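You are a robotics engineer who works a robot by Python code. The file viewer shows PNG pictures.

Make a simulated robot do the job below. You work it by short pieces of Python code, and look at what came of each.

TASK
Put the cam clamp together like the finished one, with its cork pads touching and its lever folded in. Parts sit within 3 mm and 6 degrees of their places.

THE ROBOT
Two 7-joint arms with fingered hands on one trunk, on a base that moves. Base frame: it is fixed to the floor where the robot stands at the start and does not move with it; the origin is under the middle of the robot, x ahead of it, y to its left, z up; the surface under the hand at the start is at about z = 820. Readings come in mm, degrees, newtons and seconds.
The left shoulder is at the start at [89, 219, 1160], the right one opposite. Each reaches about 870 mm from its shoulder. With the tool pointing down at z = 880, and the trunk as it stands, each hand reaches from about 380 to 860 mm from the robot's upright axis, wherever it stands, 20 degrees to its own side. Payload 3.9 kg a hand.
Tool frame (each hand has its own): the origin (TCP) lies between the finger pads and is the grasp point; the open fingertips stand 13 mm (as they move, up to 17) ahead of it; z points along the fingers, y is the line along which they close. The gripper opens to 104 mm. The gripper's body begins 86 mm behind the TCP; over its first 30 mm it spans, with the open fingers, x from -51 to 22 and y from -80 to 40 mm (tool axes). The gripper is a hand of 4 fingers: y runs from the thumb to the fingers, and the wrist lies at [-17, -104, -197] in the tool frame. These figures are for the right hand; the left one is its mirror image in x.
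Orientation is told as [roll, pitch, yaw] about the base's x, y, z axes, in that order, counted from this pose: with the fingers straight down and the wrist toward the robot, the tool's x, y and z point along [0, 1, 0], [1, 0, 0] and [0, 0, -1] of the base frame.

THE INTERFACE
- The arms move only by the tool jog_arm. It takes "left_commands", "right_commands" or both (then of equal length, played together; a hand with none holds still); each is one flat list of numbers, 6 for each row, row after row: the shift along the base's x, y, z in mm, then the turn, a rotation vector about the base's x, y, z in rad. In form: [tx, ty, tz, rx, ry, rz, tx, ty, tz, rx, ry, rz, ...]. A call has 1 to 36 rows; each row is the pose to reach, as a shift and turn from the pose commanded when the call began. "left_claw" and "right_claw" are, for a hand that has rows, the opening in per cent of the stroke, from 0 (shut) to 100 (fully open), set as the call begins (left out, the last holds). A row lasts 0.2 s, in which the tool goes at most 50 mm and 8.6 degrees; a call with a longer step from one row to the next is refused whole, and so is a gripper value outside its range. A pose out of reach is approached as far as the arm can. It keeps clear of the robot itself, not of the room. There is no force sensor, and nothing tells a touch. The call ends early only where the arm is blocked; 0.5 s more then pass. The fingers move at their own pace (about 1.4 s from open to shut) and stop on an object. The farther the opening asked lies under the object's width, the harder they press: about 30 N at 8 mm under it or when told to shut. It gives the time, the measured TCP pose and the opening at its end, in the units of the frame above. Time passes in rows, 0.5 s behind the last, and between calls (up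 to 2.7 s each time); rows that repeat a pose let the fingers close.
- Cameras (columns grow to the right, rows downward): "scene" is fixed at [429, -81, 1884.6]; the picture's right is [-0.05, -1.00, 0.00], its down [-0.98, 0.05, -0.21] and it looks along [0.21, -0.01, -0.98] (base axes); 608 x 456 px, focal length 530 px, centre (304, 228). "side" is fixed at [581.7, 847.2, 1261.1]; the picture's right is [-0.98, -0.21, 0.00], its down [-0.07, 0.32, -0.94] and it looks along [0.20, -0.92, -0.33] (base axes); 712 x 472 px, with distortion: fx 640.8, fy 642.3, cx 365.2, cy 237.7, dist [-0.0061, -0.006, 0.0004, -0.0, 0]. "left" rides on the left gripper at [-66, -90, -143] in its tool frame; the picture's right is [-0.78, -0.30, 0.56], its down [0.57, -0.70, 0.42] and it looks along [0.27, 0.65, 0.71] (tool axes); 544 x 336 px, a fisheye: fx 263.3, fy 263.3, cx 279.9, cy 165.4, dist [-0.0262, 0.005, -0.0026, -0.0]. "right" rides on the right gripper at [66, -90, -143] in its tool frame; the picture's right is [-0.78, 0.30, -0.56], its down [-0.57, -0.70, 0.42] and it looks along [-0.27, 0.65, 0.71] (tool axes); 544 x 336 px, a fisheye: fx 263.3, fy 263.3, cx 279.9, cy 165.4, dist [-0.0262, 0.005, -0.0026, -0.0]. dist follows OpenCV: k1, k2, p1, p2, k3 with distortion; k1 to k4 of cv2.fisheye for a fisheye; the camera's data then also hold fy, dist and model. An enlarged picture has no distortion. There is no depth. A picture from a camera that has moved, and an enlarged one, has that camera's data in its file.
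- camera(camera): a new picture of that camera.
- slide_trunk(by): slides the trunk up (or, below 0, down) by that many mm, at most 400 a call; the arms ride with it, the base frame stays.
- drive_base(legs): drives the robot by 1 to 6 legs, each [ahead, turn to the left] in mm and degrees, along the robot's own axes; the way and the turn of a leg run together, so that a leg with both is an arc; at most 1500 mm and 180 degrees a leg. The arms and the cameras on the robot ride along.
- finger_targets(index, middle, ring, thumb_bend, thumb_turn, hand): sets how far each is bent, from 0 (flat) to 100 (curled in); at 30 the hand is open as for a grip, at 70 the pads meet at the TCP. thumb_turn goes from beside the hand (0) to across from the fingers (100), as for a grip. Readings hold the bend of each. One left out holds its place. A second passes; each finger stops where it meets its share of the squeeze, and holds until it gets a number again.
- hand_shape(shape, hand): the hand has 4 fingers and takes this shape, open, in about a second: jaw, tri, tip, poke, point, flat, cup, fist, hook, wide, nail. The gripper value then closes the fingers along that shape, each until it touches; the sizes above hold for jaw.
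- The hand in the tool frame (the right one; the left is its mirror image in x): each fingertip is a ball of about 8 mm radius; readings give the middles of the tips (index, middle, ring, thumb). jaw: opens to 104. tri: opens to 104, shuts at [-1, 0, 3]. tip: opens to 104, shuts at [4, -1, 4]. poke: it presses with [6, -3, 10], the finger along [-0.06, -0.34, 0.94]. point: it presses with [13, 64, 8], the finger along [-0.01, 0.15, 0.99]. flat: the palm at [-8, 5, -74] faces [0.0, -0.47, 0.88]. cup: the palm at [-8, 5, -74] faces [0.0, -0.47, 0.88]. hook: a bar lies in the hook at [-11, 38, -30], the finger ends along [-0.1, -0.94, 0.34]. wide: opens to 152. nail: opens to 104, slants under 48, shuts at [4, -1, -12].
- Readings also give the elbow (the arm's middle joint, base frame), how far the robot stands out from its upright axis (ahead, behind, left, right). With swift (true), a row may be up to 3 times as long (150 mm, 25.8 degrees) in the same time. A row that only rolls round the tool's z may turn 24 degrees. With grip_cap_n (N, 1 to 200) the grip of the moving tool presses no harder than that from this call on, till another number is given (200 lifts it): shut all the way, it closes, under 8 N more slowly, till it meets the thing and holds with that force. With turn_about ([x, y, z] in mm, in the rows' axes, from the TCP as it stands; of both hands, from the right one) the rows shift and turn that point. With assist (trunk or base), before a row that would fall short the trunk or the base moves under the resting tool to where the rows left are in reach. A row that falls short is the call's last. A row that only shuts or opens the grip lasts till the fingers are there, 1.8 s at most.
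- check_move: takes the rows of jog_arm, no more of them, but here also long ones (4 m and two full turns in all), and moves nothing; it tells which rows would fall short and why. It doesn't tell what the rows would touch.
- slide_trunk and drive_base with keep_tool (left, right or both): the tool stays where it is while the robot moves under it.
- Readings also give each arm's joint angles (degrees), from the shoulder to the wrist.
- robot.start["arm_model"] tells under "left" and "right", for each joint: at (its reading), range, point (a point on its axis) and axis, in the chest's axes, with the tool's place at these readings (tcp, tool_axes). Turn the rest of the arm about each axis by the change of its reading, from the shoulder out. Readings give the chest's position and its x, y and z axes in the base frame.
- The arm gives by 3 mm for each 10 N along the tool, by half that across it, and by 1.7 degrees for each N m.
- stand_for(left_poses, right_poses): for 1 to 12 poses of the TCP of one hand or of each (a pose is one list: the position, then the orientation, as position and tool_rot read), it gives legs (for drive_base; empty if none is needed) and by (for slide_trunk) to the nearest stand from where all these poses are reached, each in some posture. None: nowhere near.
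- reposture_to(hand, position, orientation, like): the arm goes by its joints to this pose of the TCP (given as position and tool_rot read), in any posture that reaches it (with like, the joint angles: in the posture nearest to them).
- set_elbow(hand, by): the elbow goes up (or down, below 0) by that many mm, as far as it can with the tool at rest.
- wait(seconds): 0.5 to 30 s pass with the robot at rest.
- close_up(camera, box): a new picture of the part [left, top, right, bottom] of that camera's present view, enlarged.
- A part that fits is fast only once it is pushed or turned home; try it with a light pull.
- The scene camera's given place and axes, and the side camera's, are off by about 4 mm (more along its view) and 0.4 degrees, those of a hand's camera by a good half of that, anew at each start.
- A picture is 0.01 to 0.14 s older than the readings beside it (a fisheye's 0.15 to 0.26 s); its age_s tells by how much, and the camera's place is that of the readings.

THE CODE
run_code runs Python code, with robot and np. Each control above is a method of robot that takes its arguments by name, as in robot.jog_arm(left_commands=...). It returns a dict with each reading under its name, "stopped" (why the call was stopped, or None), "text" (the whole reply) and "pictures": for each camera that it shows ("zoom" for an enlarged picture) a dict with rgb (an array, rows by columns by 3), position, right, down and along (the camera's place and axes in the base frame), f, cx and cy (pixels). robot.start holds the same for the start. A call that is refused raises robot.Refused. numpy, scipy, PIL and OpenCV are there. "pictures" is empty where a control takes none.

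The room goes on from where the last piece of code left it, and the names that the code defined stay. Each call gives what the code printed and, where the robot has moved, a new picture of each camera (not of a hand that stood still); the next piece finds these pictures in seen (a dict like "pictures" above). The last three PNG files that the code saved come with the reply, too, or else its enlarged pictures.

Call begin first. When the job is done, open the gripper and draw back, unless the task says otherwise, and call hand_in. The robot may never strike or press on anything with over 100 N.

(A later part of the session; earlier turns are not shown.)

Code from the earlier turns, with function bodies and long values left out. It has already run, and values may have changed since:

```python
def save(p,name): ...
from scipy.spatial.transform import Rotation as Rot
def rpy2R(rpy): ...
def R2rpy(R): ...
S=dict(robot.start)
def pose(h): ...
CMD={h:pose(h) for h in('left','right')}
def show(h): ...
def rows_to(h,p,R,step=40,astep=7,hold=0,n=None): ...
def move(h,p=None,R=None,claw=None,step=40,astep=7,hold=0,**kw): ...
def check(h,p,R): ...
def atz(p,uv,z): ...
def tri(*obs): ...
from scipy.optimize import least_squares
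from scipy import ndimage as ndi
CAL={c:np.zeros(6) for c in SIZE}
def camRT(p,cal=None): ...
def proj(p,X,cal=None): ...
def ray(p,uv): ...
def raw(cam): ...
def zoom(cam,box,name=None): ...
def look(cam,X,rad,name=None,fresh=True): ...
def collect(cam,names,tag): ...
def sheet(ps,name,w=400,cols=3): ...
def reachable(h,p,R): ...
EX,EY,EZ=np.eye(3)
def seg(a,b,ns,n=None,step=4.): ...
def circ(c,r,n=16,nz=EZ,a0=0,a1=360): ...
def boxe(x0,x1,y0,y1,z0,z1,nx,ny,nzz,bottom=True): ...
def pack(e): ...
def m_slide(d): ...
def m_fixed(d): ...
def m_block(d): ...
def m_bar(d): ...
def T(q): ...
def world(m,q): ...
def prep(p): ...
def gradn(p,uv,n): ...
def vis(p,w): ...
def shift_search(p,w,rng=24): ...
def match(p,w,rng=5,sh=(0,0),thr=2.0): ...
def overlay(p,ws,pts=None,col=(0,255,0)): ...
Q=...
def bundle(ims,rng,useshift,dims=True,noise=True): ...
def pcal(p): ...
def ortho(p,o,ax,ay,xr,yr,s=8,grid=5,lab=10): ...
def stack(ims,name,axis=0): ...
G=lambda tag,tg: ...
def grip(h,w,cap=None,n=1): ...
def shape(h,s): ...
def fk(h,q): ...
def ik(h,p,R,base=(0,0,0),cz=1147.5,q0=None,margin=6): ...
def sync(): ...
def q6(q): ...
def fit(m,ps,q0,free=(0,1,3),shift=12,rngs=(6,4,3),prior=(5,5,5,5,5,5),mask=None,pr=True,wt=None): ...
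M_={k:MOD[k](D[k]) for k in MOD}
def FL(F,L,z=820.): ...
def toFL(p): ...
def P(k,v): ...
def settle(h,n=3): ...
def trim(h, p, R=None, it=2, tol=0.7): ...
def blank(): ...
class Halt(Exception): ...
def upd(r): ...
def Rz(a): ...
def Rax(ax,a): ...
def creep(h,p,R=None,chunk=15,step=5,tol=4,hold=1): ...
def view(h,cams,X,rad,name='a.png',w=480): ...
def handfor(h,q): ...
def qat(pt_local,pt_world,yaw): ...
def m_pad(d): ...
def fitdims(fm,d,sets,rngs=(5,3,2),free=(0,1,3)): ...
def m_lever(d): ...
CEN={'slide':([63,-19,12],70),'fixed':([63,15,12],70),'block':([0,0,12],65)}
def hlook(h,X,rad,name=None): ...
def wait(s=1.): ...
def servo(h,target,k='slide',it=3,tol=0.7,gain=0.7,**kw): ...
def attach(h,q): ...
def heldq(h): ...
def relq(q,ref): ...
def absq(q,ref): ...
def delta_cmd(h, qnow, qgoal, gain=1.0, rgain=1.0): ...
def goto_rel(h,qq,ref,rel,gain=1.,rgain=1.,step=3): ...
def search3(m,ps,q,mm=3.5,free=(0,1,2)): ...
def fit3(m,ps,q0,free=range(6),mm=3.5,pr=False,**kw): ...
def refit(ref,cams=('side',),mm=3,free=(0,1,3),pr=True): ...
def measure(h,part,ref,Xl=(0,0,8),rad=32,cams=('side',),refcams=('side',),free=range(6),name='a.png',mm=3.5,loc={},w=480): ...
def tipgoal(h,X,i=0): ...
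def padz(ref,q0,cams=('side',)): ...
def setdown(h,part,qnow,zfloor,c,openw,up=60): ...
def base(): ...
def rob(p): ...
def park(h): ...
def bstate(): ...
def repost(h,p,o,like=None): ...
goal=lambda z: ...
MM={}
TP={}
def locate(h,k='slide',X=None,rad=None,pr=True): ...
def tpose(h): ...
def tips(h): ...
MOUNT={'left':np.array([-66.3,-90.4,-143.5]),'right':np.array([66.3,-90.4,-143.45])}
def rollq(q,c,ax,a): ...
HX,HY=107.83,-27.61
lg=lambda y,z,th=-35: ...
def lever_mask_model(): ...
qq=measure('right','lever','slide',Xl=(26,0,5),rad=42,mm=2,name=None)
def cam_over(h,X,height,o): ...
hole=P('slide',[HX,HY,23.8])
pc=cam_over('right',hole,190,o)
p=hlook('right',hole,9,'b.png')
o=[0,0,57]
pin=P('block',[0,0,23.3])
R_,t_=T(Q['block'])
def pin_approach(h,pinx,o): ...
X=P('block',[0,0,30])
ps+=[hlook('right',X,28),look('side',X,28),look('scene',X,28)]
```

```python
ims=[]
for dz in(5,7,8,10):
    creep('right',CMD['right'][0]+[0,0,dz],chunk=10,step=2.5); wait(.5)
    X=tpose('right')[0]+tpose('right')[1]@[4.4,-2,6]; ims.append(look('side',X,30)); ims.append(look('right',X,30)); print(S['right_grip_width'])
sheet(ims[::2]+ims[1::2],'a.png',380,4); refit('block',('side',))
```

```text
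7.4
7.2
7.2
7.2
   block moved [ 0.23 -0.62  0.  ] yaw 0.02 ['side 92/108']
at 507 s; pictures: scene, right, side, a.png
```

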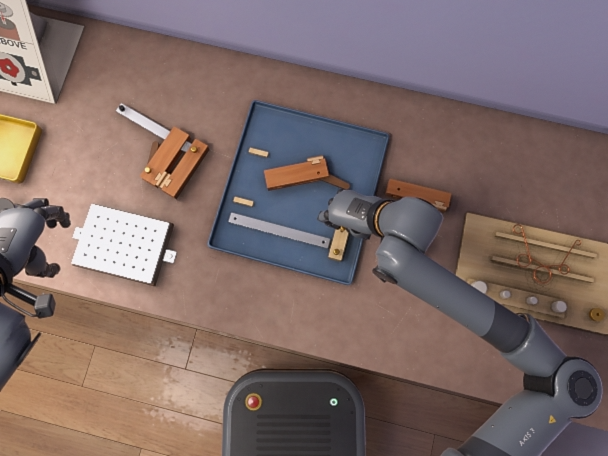

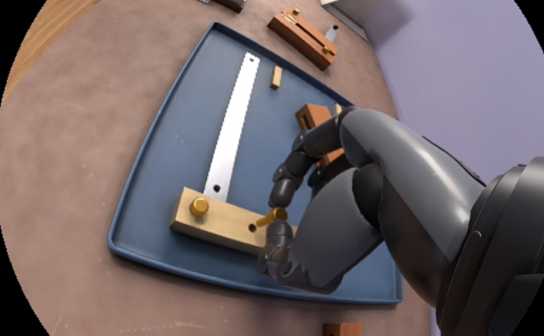

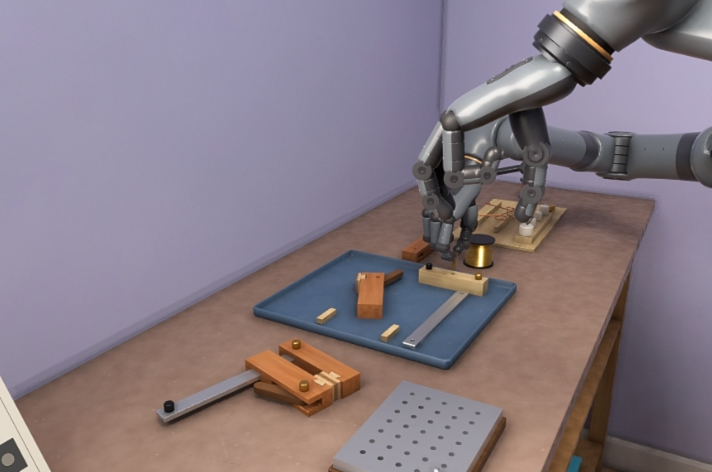

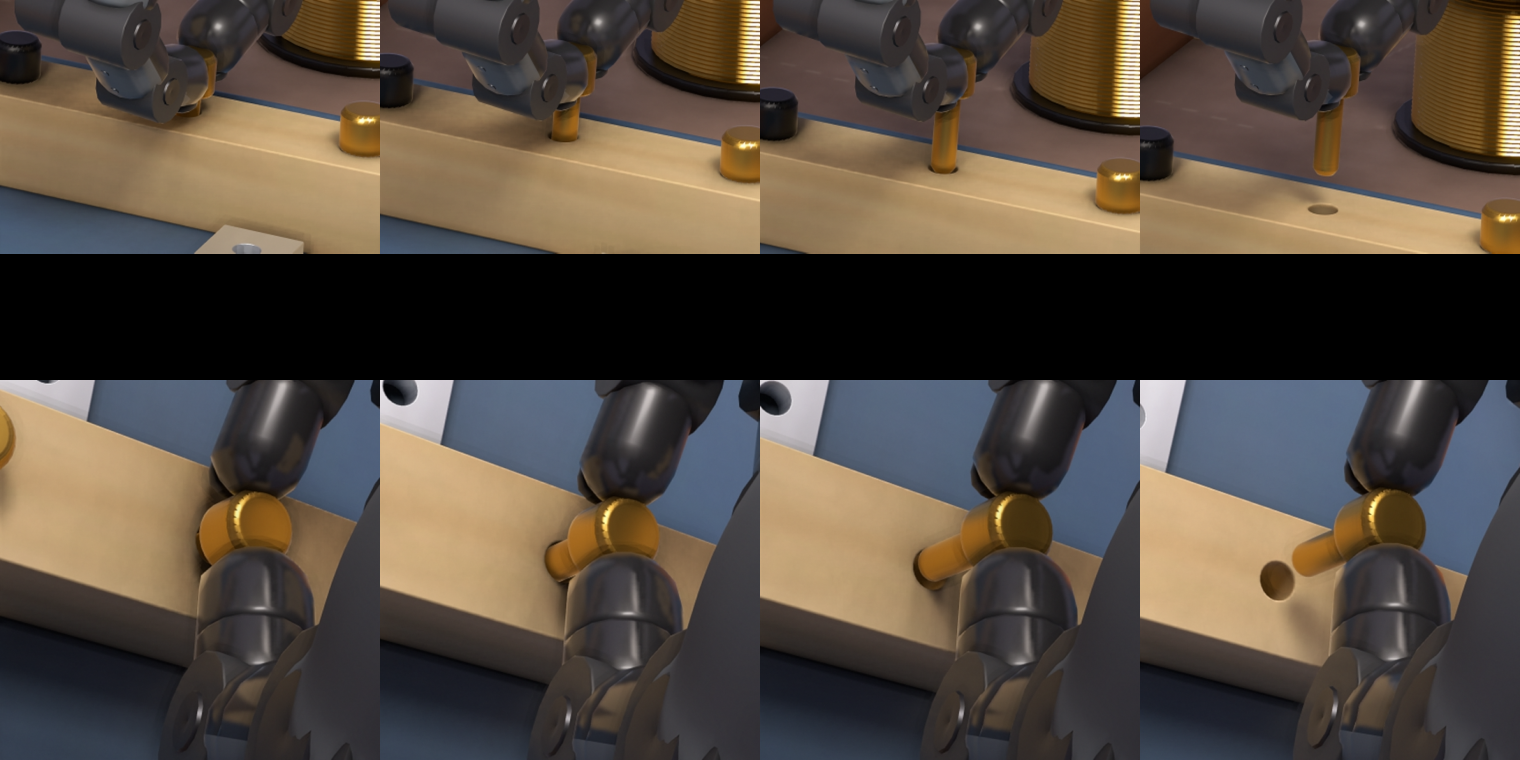

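```python
def mof(m,p,q): return m(p,q) if callable(m) else m
def fit(m,ps,q0,free=(0,1,3),shift=0,rngs=(6,4,3),prior=(5,5,5,5,5,5),pr=False):
    q=q6(q0).copy(); q00=q.copy(); free=list(free); ps=[p for p in ps if p is not None]
    for it,rng in enumerate(rngs):
        ms=[mof(m,p,q) for p in ps]; obs=[match(p,world(mm,q),rng) for p,mm in zip(ps,ms)]
        def f(x):
            qq=q.copy(); qq[free]=x; R,t=T(qq); c=2.0 if it==0 else 0.8
            res=[((proj(p,mm[0][i]@R.T+t)-uv)*n).sum(1) if len(i) else np.zeros(0) for p,mm,(i,uv,n) in zip(ps,ms,obs)]
            return np.concatenate([np.sign(r)*np.sqrt(np.log1p((r/c)**2)) for r in res]+[(x-q00[free])/np.array(prior)[free]])
        s=least_squares(f,q[free]); q[free]=s.x
    return q
def search3(m,ps,q,mm=3.5,free=(0,1,2)):
    a=np.arange(-mm,mm+.01,mm/14)
    gs=np.stack(np.meshgrid(*[a if i in free else [0.] for i in range(3)],indexing='ij'),-1).reshape(-1,3); tot=np.zeros(len(gs))
    for p in ps:
        w=world(mof(m,p,q),q); ok,uv,n=vis(p,w)
        if ok.sum()<6: continue
        c=w[0][ok].mean(0); uv=uv[ok];n=n[ok]; sh=proj(p,c+gs)-proj(p,c); rg=np.abs(sh).max()+2; st=max(1.,rg/22)
        b=np.arange(-rg,rg+st,st); g2=np.stack(np.meshgrid(b,b),-1).reshape(-1,2)
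        s=np.minimum(gradn(p,uv[None]+g2[:,None],np.broadcast_to(n,(len(g2),)+n.shape)),6).sum(1).reshape(len(b),len(b))
        tot+=ndi.map_coordinates(ndi.gaussian_filter(s,1.2/st),[(sh[:,1]+rg)/st,(sh[:,0]+rg)/st],order=1)
    q=q6(q).copy(); q[:3]+=gs[tot.argmax()]; return q
def fit3(m,ps,q0,free=range(6),mm=3.5,pr=False,**kw):
    ps=[p for p in ps if p is not None]
    q=search3(m,ps,q0,mm,[i for i in free if i<3]) if mm else q6(q0)
    q=fit(m,ps,q,free=free,rngs=(9,6,4,3),**kw); st=[]
    for p in ps:
        w=world(mof(m,p,q),q); ok=vis(p,w)[0]; i,uv,n=match(p,w,3); st.append('%s %d/%d'%(p['cam'],int((np.abs(((proj(p,w[0][i])-uv)*n).sum(1))<1.2).sum()) if len(i) else 0,ok.sum()))
    fit3.stat=st
    if pr: print('fit',q,'d',(q-q6(q0)).round(1),st)
    return q
PIN=dict(rs=2.9,Ls=21.,rh=6.,ch=0.9,hid=0.)
def m_pin(p,q):
    R,t=T(q); v=R.T@(camRT(p)[1]-t); v/=np.linalg.norm(v); vh=v*[1,1,0]; el=np.linalg.norm(vh); vh/=el; s=np.cross(EZ,vh); A=np.degrees(np.arctan2(vh[1],vh[0]))
    rs,Ls,rh,ch=PIN['rs'],PIN['Ls'],PIN['rh'],PIN['ch']; top=Ls-np.sqrt(rh**2-rs**2)*v[2]/el-0.5; lo=max(ch+.3,PIN['hid']+.5); e=[]
    for k in(-1,1):
        if top>lo+1: e+=seg(k*rs*s+[0,0,lo],k*rs*s+[0,0,top],[v],14)
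        e+=seg(k*rh*s+[0,0,Ls+1],k*rh*s+[0,0,Ls+8.3],[v],7)
    if PIN['hid']==0: e+=circ((0,0,ch) if v[2]>.7 else (0,0,0),rs if v[2]>.7 else rs-ch,6,v,A-55,A+55)
    e+=circ((0,0,Ls+.6),rh-.15,12,v,A-80,A+80)+circ((0,0,Ls+9.2),rh-.35,10,v,A+110,A+250)
    return pack(e)
M_['pin']=m_pin
def ovl(p,items,pts=None): return overlay(p,[world(mof(M_[k],p,q),q) for k,q in items],pts)
locate('right','block')
q0=np.r_[P('block',[0,0,23.3-21+30]),0]
X=P(q0,[0,0,14]); ps=[hlook('right',X,22),look('side',X,22),look('scene',X,22)]
qq=fit3(m_pin,ps[:2],q0,free=(0,1,2,4,5),pr=True)
sheet([ovl(p,[('pin',qq)]) for p in ps[:2]],'a.png',700,2)
```

```text
true [ 639.34 -165.67  874.69] pic err [ 0.24  1.47 -0.18] true-cmd [-0.73  0.3   1.04] ['right 71/108']
fit [ 635.31 -164.71  856.79    0.      0.98   -1.58] d [ 0.   0.8 -0.1  0.   1.  -1.6] ['right 30/70', 'side 47/70']
at 507 s; pictures: a.png
```

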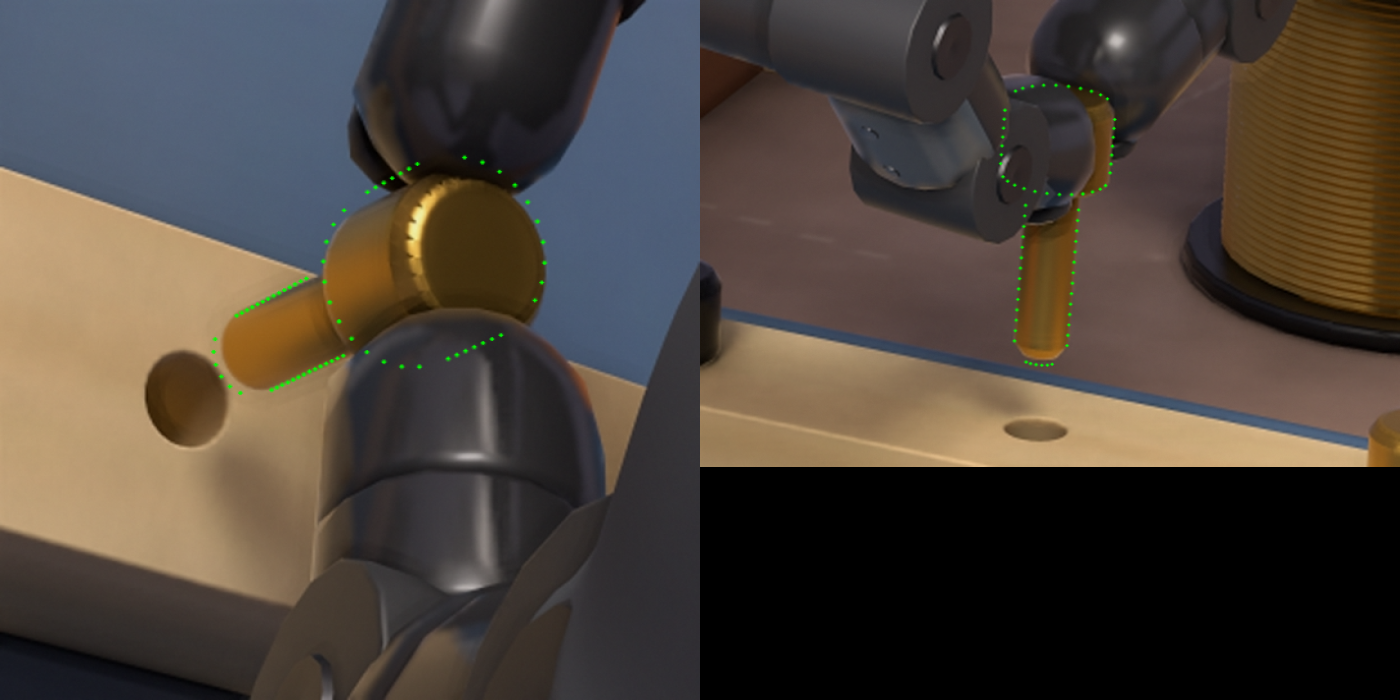

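```python
def score():
    q=fit3(m_pin,ps[:2],q0,free=(0,1,2,4,5),mm=0); s=0
    for p in ps[:2]:
        w=world(m_pin(p,q),q); i,uv,n=match(p,w,4); s+=np.exp(-(((proj(p,w[0][i])-uv)*n).sum(1)/0.9)**2).sum()
    return s,q
q0=qq+[0,0,.5,0,0,0]; PIN.update(rs=2.8,rh=5.7,Ls=20.4)
for rep in range(2):
  for k,vals in(('rh',np.arange(5.4,6.01,.1)),('rs',np.arange(2.6,3.01,.05)),('Ls',np.arange(19.4,21.3,.2))):
    out=[]
    for v in vals: PIN[k]=float(v); out.append(score()[0])
    PIN[k]=float(vals[int(np.argmax(out))])
print(PIN); s,qq=score(); print(s,qq)
sheet([ovl(p,[('pin',qq)]) for p in ps[:2]],'a.png',600,2)
```

```text
{'rs': 2.899999999999999, 'Ls': 20.399999999999995, 'rh': 5.899999999999999, 'ch': 0.9, 'hid': 0.0}
71.96517148740921 [ 635.33 -164.45  857.41    0.      3.44   -1.72]
at 507 s; pictures: a.png
```

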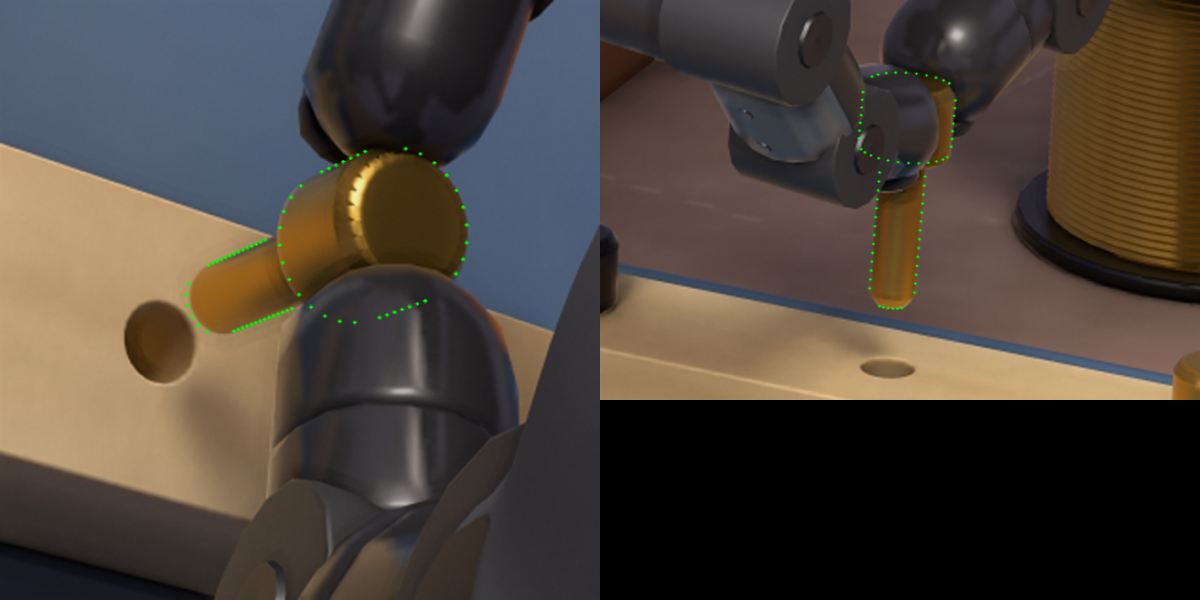

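```python
def pinrel(q,ref):
    R,t=T(q); Rr,tr=T(Q[ref]); a=Rr.T@R[:,2]; return np.r_[Rr.T@(t-tr),np.degrees(a[:2])]
def pinq(t,a):
    a=np.array(a)/np.linalg.norm(a); return np.r_[t,0,np.degrees(np.arcsin(-a[1])),np.degrees(np.arctan2(a[0],a[2]))]
def mpin(h,ref,name='a.png',cams=('side',),refcams=('side',),mm=2.5,hid=0.,loc={},rad=22):
    wait(0.6); PIN['hid']=hid
    if refcams: refit(ref,refcams)
    locate(h,loc.get('k',ref),loc.get('X'),loc.get('rad'),pr=False); R,t=T(heldq(h)); q0=pinq(t,R[:,2]); X=P(q0,[0,0,12+hid/2])
    ps=[p for p in [hlook(h,X,rad)]+[look(c,X,rad) for c in cams] if p is not None]
    q=fit3(m_pin,ps,q0,free=(0,1,2,4,5),mm=mm); attach(h,q)
    print('pin rel',pinrel(q,ref),'slip',(q-q0).round(1),'w',S[h+'_grip_width'],fit3.stat)
    if name: sheet([ovl(p,[('pin',q),(ref,Q[ref])]) for p in ps],name,480,len(ps))
    return q
def pin_to(h,q,ref,xyz,rgain=1.,step=3,go=True):
    R,t=T(q); Rr,tr=T(Q[ref]); a=R[:,2]; ax=np.cross(a,Rr[:,2]); dR=Rot.from_rotvec(ax*rgain).as_matrix(); p,_=tpose(h)
    pn=P(ref,xyz)+dR@(p-t); p1,R1=CMD[h][0]+(pn-p),dR@CMD[h][1]
    if go: move(h,p1,R1,step=step,astep=1.5,hold=1)
    return p1,R1
attach('right',qq)
creep('right',CMD['right'][0]+[0,0,16],chunk=16,step=4)
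p_,R_=pin_to('right',heldq('right'),'slide',[HX,HY,48],go=False); assert reachable('right',p_,R_)
move('right',p_,R_,step=6,astep=1.5,hold=1); print(S['right_joint angles'])
p_,R_=pin_to('right',heldq('right'),'slide',[HX,HY,31],go=False); creep('right',p_,R_,chunk=9,step=3)
qq=mpin('right','slide',name=None)
pin_to('right',qq,'slide',[HX,HY,26]); qq=mpin('right','slide')
```

```text
[68.8, 43.4, -48.2, 84.7, 83.2, -72.6, -10.6]
pin rel [107.99 -27.53  31.41  -0.41  -0.14] slip [ 0.1 -0.3  0.7  0.  -0.3 -0.3] w 7.2 ['right 53/70', 'side 46/70']
pin rel [108.3  -27.49  25.06   0.18  -0.07] slip [ 0.1  0.  -0.4  0.  -0.2  0.2] w 7.2 ['right 51/70', 'side 43/70']
at 517 s; pictures: scene, right, side, a.png
```

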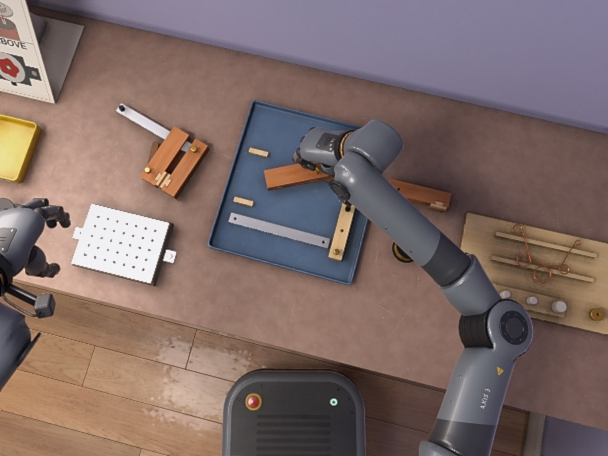

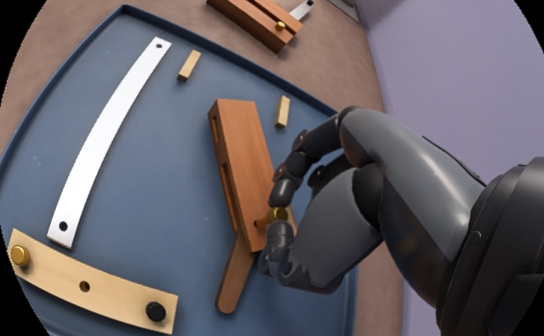

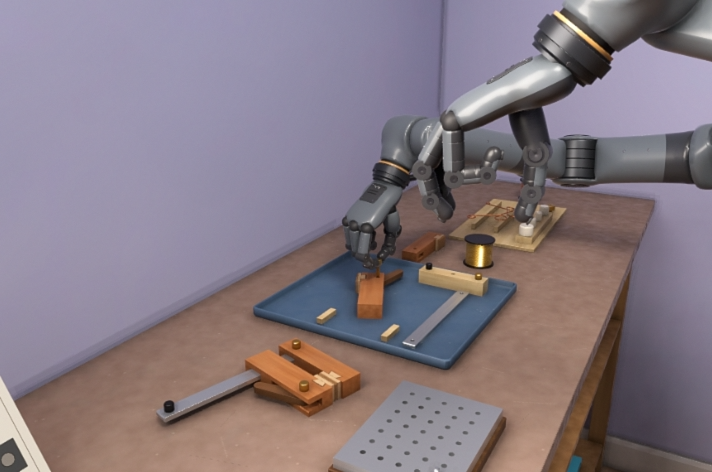

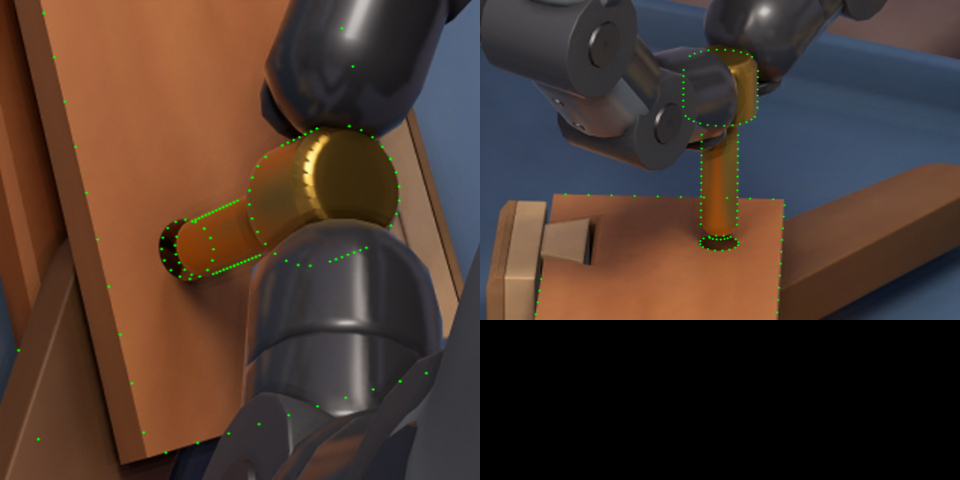

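```python
pin_to('right',qq,'slide',[HX,HY,21.5],rgain=0.3,step=1.2); qq=mpin('right','slide',hid=2.5,name=None,mm=1.5)
rq=pinrel(qq,'slide')
if rq[2]<22.6:
    pin_to('right',qq,'slide',[HX+0.15,HY,17.5],rgain=0.3,step=1.2); qq=mpin('right','slide',hid=6.5,mm=1.5)
    print(TP['right'][0])
```

```text
pin rel [107.9  -27.5   21.7    0.     0.56] slip [-0.  -0.1 -0.1  0.  -0.1 -0. ] w 7.2 ['right 47/64', 'side 40/64']
   slide moved [-0.24 -0.08  0.  ] yaw -0.33 ['side 91/100']
pin rel [107.89 -27.27  17.39  -0.07  -0.93] slip [ 0.3 -0.1  0.1  0.   0.1 -1. ] w 7.2 ['right 36/64', 'side 38/64']
[-0.78 -0.08  0.19]
at 520 s; pictures: scene, right, side, a.png
```

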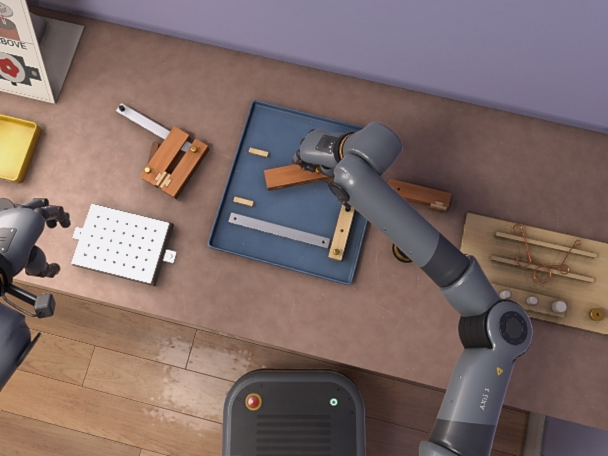

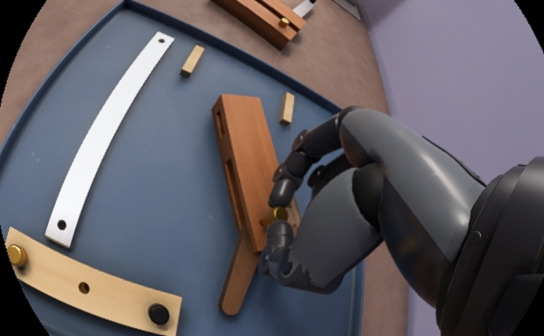

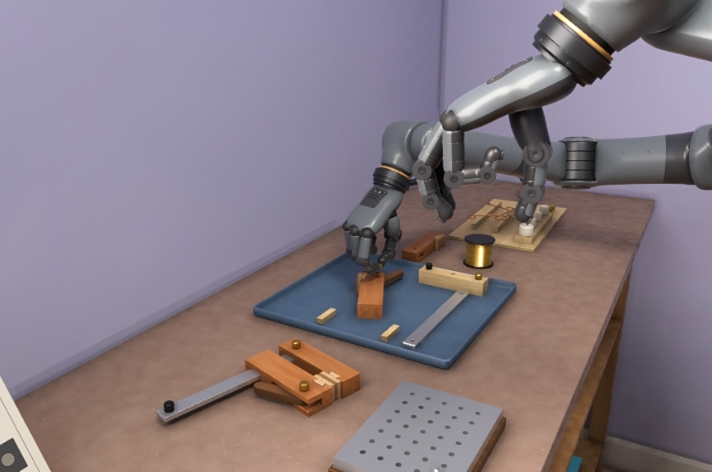

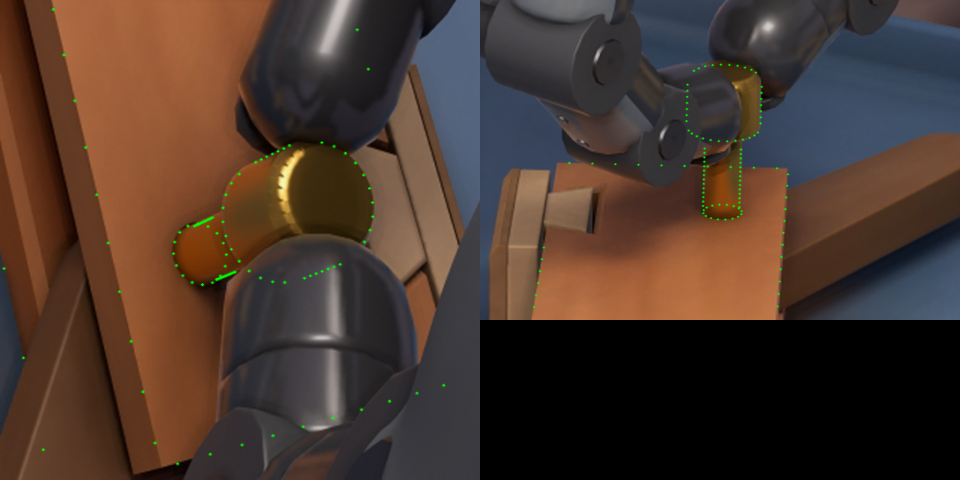

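```python
pin_to('right',qq,'slide',[HX+0.25,HY+0.1,14.5],rgain=0.5,step=1.); qq=mpin('right','slide',hid=9,mm=2); print(TP['right'][0],S['right_fingertips'][0],S['right_fingertips'][3])
def mlever(cams=('side',),h=None,name=None):
    X=P('lever',[36,0,5]); ps=[look(c,X,40) for c in cams]+([hlook(h,X,40)] if h else [])
    Q['lever']=fit3(M_['lever'],ps,Q['lever'],mm=2.5); print('lever rel',relq(Q['lever'],Q['slide']),fit3.stat)
    if name: sheet([ovl(p,[('lever',Q['lever']),('slide',Q['slide'])]) for p in ps if p is not None],name,480,len(ps))
mlever(h='right',name='b.png')
```

```text
pin rel [107.51 -27.3   14.1   -0.5   -0.16] slip [ 0.1 -0.1 -0.4  0.  -0.5  0.3] w 7.3 ['right 34/64', 'side 28/64']
[-0.87  0.6   0.16] [8.2, 9.3, -12.7] [-1.1, -14.4, -13.3]
lever rel [107.87 -27.44   7.55 -34.32   2.2    1.32] ['side 52/88', 'right 56/85']
at 522 s; pictures: scene, right, side, a.png, b.png
```

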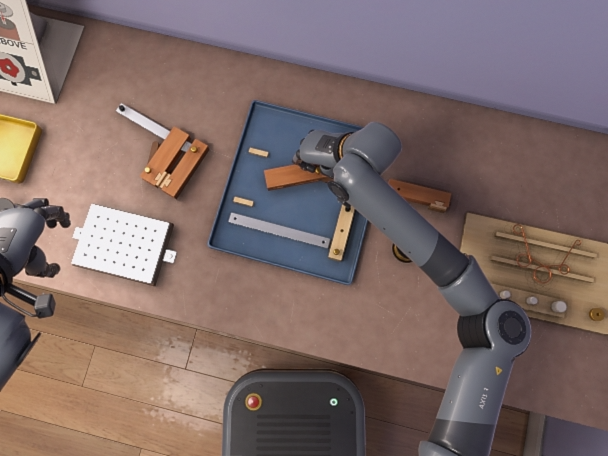

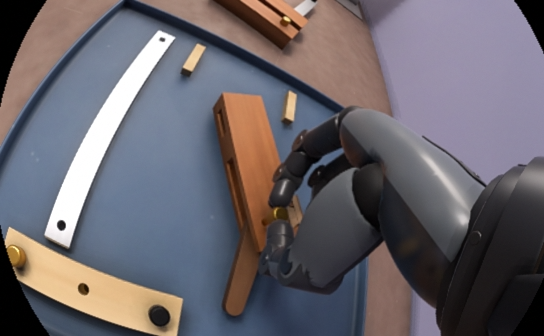

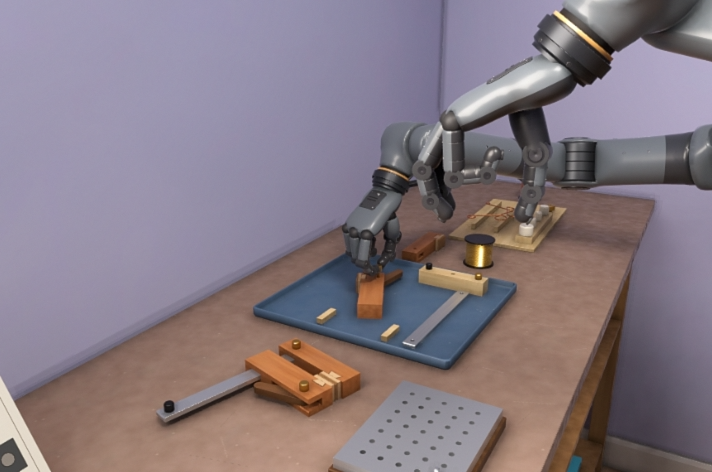

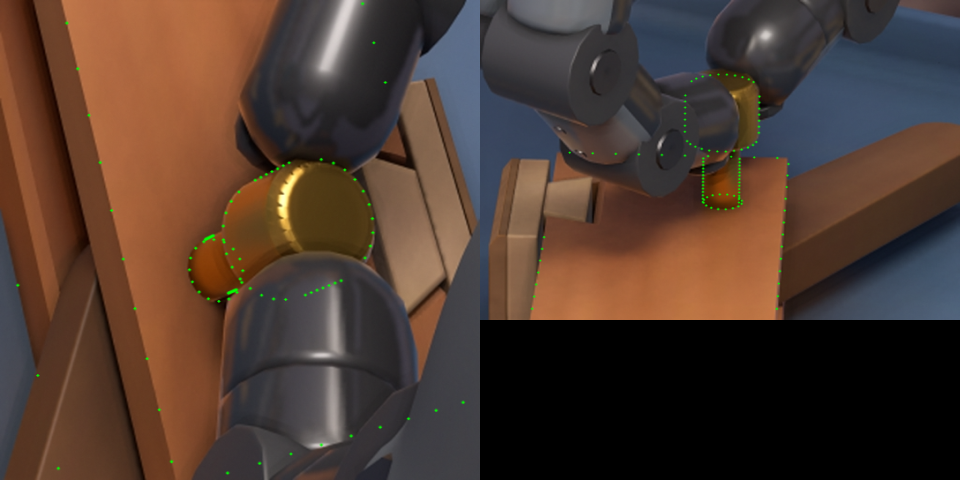

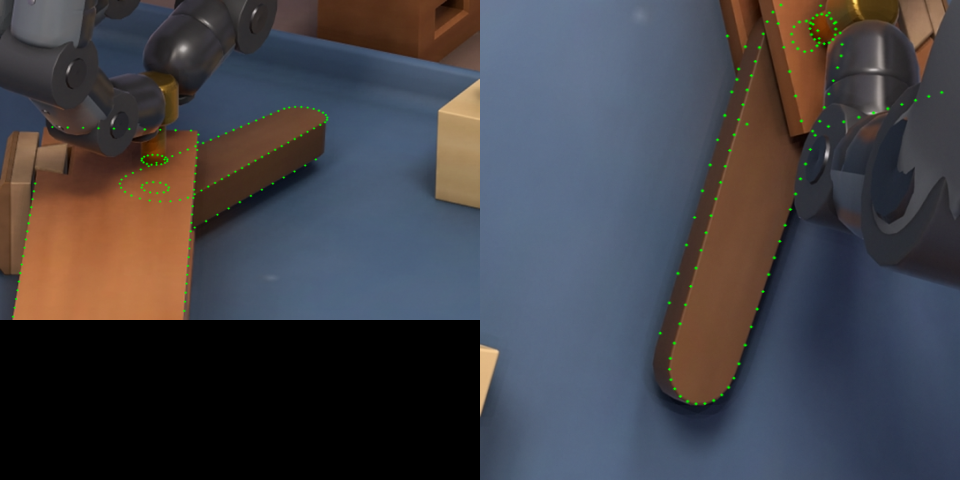

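```python
for z in(10,5.8):
    pin_to('right',qq,'slide',[HX,HY,z],rgain=0.3,step=1.2); qq=mpin('right','slide',hid=23.8-z,mm=2,name=None); print(TP['right'][0])
    if pinrel(qq,'slide')[2]>z+1.5: break
else:
    grip('right',18,n=3); grip('right',26,n=2); creep('right',CMD['right'][0]+[0,0,25],chunk=13,step=4)
wait(.5); refit('slide'); locate('right')
X=P('slide',[HX,HY,28]); ps=[hlook('right',X,22),look('side',X,22)]; PIN['hid']=20
q=fit3(m_pin,ps,np.r_[P('slide',[HX,HY,3.6]),0],free=(0,1,2),mm=3); print(pinrel(q,'slide'),fit3.stat)
sheet([ovl(p,[('pin',q)]) for p in ps],'a.png',480,2)
```

```text
slide moved [ 0.04 -0.66  0.  ] yaw 0.16 ['side 88/100']
pin rel [107.43 -28.09  10.65   1.69   1.63] slip [-1.1  0.8 -0.   0.   1.8  2. ] w 7.3 ['right 26/36', 'side 40/64']
[-0.13 -0.53  0.82]
pin rel [107.62 -26.61   6.71   0.01  -1.84] slip [ 1.4 -0.3  0.5  0.  -0.6 -3.2] w 7.3 ['right 22/36', 'side 16/36']
[-0.61  0.37  1.28]
true [ 762.1  -124.62  871.38] pic err [ 1.28 -0.34 -0.19] true-cmd [-0.04  0.83 -0.18] ['right 78/101']
[108.   -27.41   2.9    0.     0.  ] ['right 28/36', 'side 20/36']
at 531 s; pictures: scene, right, side, a.png
```

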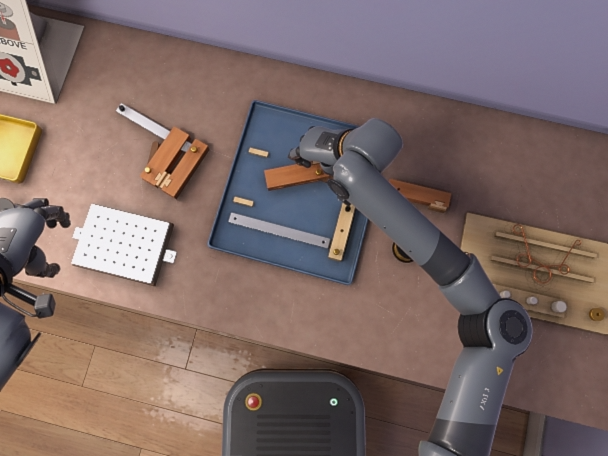

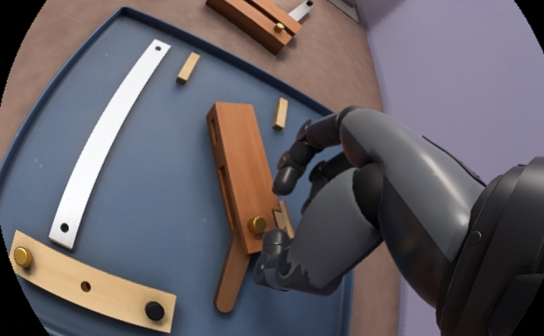

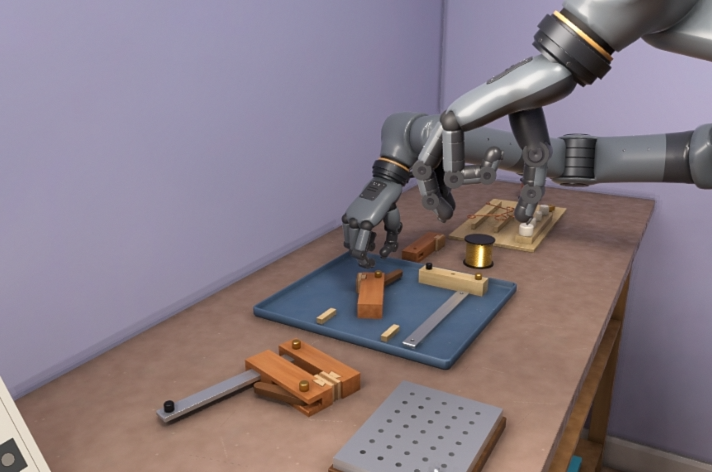

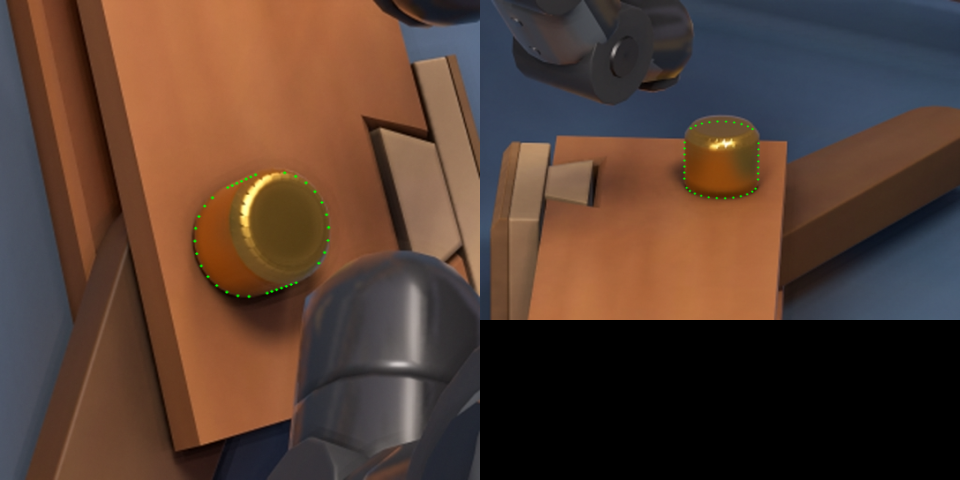

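```python
creep('right',CMD['right'][0]+[0,0,35],chunk=18,step=6)
shape('right','tri'); grip('right',52,n=3)
def pick_jaw(h,k,X,yc,zc,floor,openw,wr,cap=14,flip=0):
    Rg=rpy2R([0,0,Q[k][3]+90+flip]); g=P(k,[X,yc,zc+3.5]); hov=g+[0,0,58]
    assert reachable(h,hov,Rg); move(h,hov,Rg,step=12,astep=3,hold=1); print(S[h+'_joint angles']); assert reachable(h,g,Rg)
    creep(h,g+[0,0,22],chunk=18); wait(.5); tp=locate(h,k)
    creep(h,CMD[h][0]+(g-tp),chunk=11,step=4); wait(.5); locate(h,k)
    grip(h,0,cap=cap); wait(.5); print(S[h+'_grip_width'],S[h+'_fingertips']); assert wr[0]<S[h+'_grip_width']<wr[1]
    attach(h,Q[k])
def mheld(h,k,cams=('side','scene'),name='a.png',mm=4,rad=75):
    wait(.6); q0=heldq(h); X=P(q0,CEN[k][0]); ps=[look(c,X,rad) for c in cams]
    q=fit3(M_[k],ps,q0,pr=True,mm=mm); attach(h,q)
    if name: sheet([ovl(p,[(k,q)]) for p in ps],name,480,len(ps))
    return q
pick_jaw('right','slide',50,-18.8,14.5,824.4,52,(29,40))
creep('right',CMD['right'][0]+[0,0,5],chunk=5,step=2.5)
E=FL(713,144,824.4); qs_goal=qat([22,-37.62,0],E,-88.3)
qq=mheld('right','slide',name=None)
p_,R_=delta_cmd('right',qq,qs_goal+[0,0,5,0]); move('right',p_,R_,step=4,astep=1.5,hold=1)
qq=mheld('right','slide')
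```

```text
[70.5, 38.2, -56.9, 96.5, 49.2, -79.8, 56.7]
true [756.96 -67.28 865.24] pic err [-0.24 -0.33 -0.83] true-cmd [-0.17 -0.55  0.84] ['right 66/113']
true [756.37 -66.05 842.53] pic err [-0.19  1.65 -0.51] true-cmd [-0.93  0.13  0.97] ['right 73/113']
30.5 [[9.1, 22.9, 4.5], [-11.4, 23.3, 3.6], [-29.8, -6.9, -59.8], [0.2, -25.8, 2.7]]
fit [765.65 -14.75 829.72 -80.4   -0.15   1.16] d [-2.7 -0.2  0.3  1.1 -0.2  1.2] ['side 91/100', 'scene 61/101']
fit [762.65 -39.45 828.82 -89.14   0.14  -0.26] d [ 0.9 -0.7 -0.6 -0.8  0.2 -0.3] ['side 86/113', 'scene 58/101']
at 551 s; pictures: scene, right, side, a.png
```

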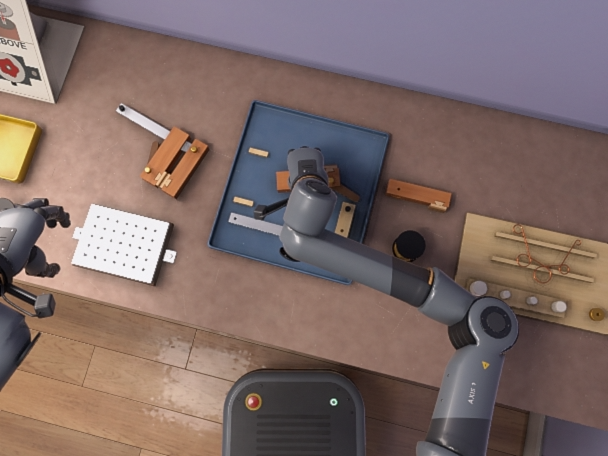

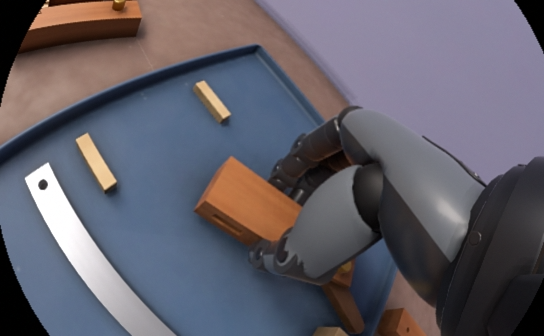

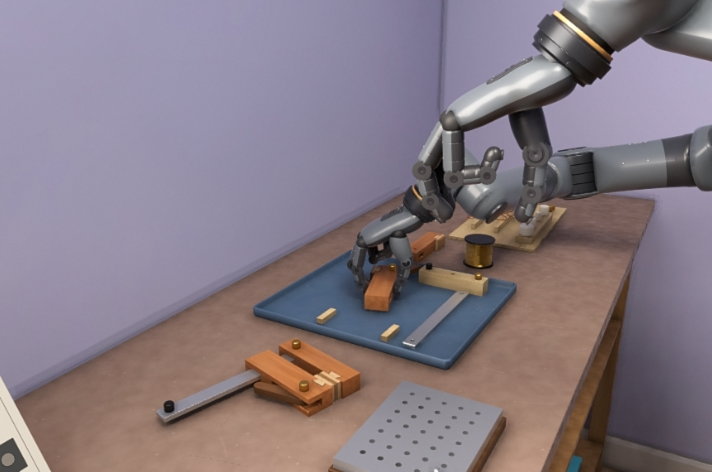

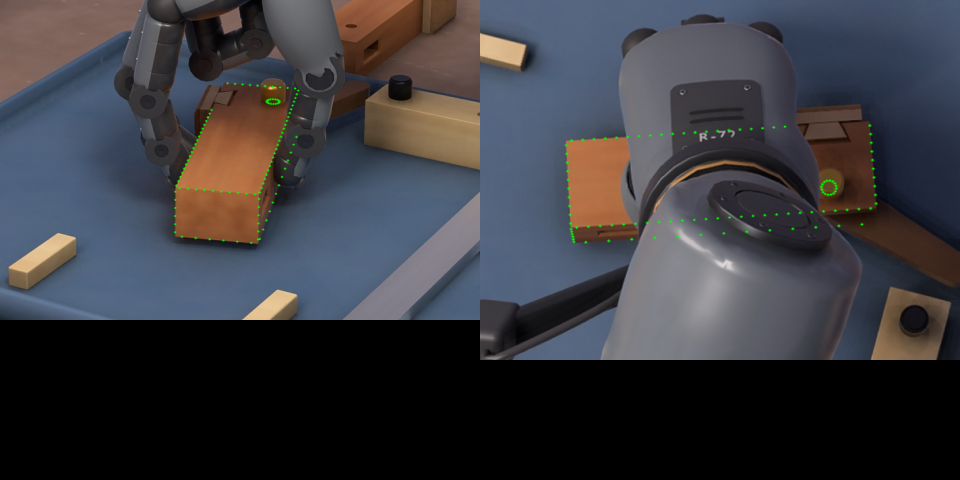

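```python
setdown('right','slide',qq,824.4,[63,-19,0],50,up=60)
grip('right',44,n=2)
move('right',[720,-230,920],[0,0,-10],step=12,astep=3); wait(.5); refit('slide',('side','scene')); print(Q['slide'])
pick_jaw('right','fixed',58,15,16,820,44,(22,32))
creep('right',CMD['right'][0]+[0,0,60],chunk=20,step=5)
qq=mheld('right','fixed')
```

```text
right [746.  -88.4 841.7] [-0.8 -0.3  0.7] w 30.2 cmd [746.38 -88.18 842.39] [-0.89 -0.03  0.6 ] t 552.6
   slide moved [-0.17  0.76  0.  ] yaw 0.07 ['side 106/113', 'scene 87/101']
[762.4  -38.66 824.4  -89.06]
[49.3, 70.8, -42.2, 115.0, 51.7, -81.5, 65.6]
true [ 708.79 -320.81  861.61] pic err [-0.91  0.49 -0.18] true-cmd [0.98 0.04 0.11] ['right 82/119']
true [ 707.13 -320.79  839.56] pic err [0.21 0.61 0.85] true-cmd [0.29 0.1  0.17] ['right 82/119']
25.0 [[8.3, 18.6, 4.1], [-11.3, 20.2, 4.4], [-29.7, -5.8, -62.7], [-0.3, -22.4, 3.1]]
fit [ 708.52 -260.3   880.56 -106.36    0.25    0.91] d [-1.9  0.7  0.6  0.6  0.2  0.9] ['side 84/119', 'scene 74/119']
at 576 s; pictures: scene, right, side, a.png
```

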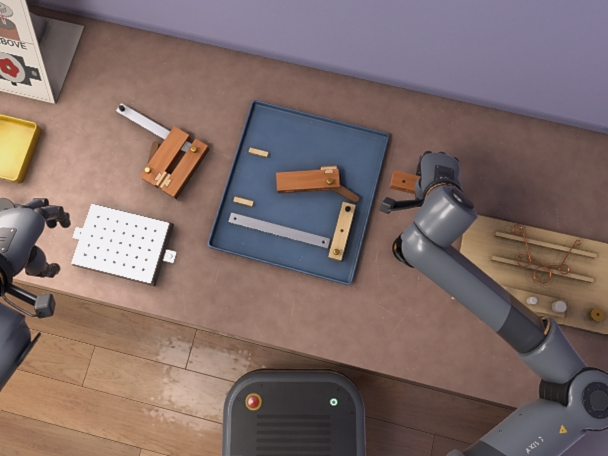

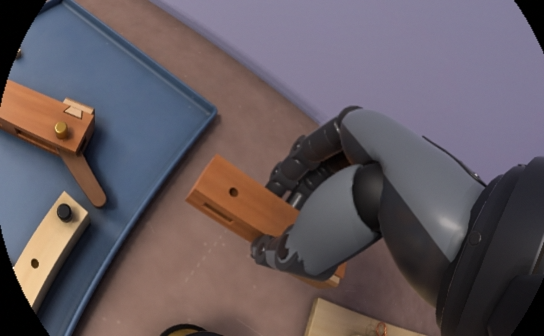

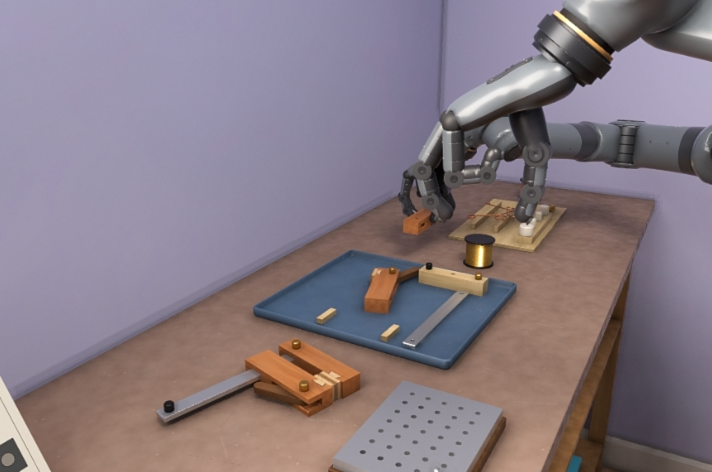

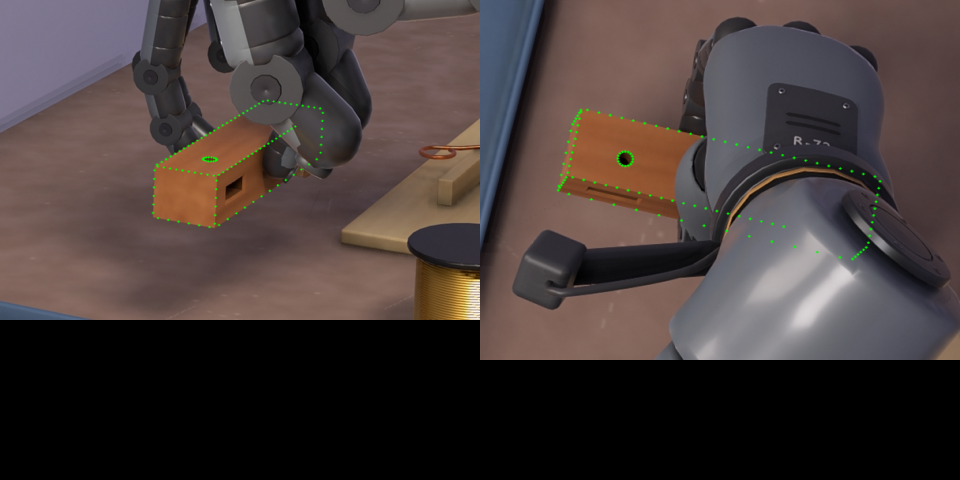

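```python
fg=lambda z,gap=34: absq([0,gap,z,0],Q['slide'])
p_,R_=delta_cmd('right',qq,fg(56)); assert reachable('right',p_,R_); move('right',p_,R_,step=8,astep=2,hold=1); print(S['right_joint angles'])
p_,R_=delta_cmd('right',heldq('right'),fg(20)); creep('right',p_,R_,chunk=12,step=4)
qq=mheld('right','fixed',name=None); print(relq(qq,Q['slide']))
p_,R_=delta_cmd('right',qq,fg(4)); creep('right',p_,R_,chunk=8,step=3)
qq=mheld('right','fixed'); print(relq(qq,Q['slide']))
```

```text
[74.4, 34.0, -58.1, 81.3, 48.5, -78.5, 55.8]
fit [796.08 -39.29 844.17 -89.91  -0.36  -0.74] d [-0.3 -1.2 -0.2 -0.8 -0.4 -0.7] ['side 101/119', 'scene 69/107']
[ 1.18 33.67 19.77 -0.84 -0.36 -0.74]
fit [796.66 -36.91 827.89 -88.89   0.03  -0.26] d [ 0.3  1.2 -0.5  0.2  0.  -0.3] ['side 103/119', 'scene 73/107']
[-1.2  34.28  3.49  0.18  0.03 -0.26]
at 590 s; pictures: scene, right, side, a.png
```

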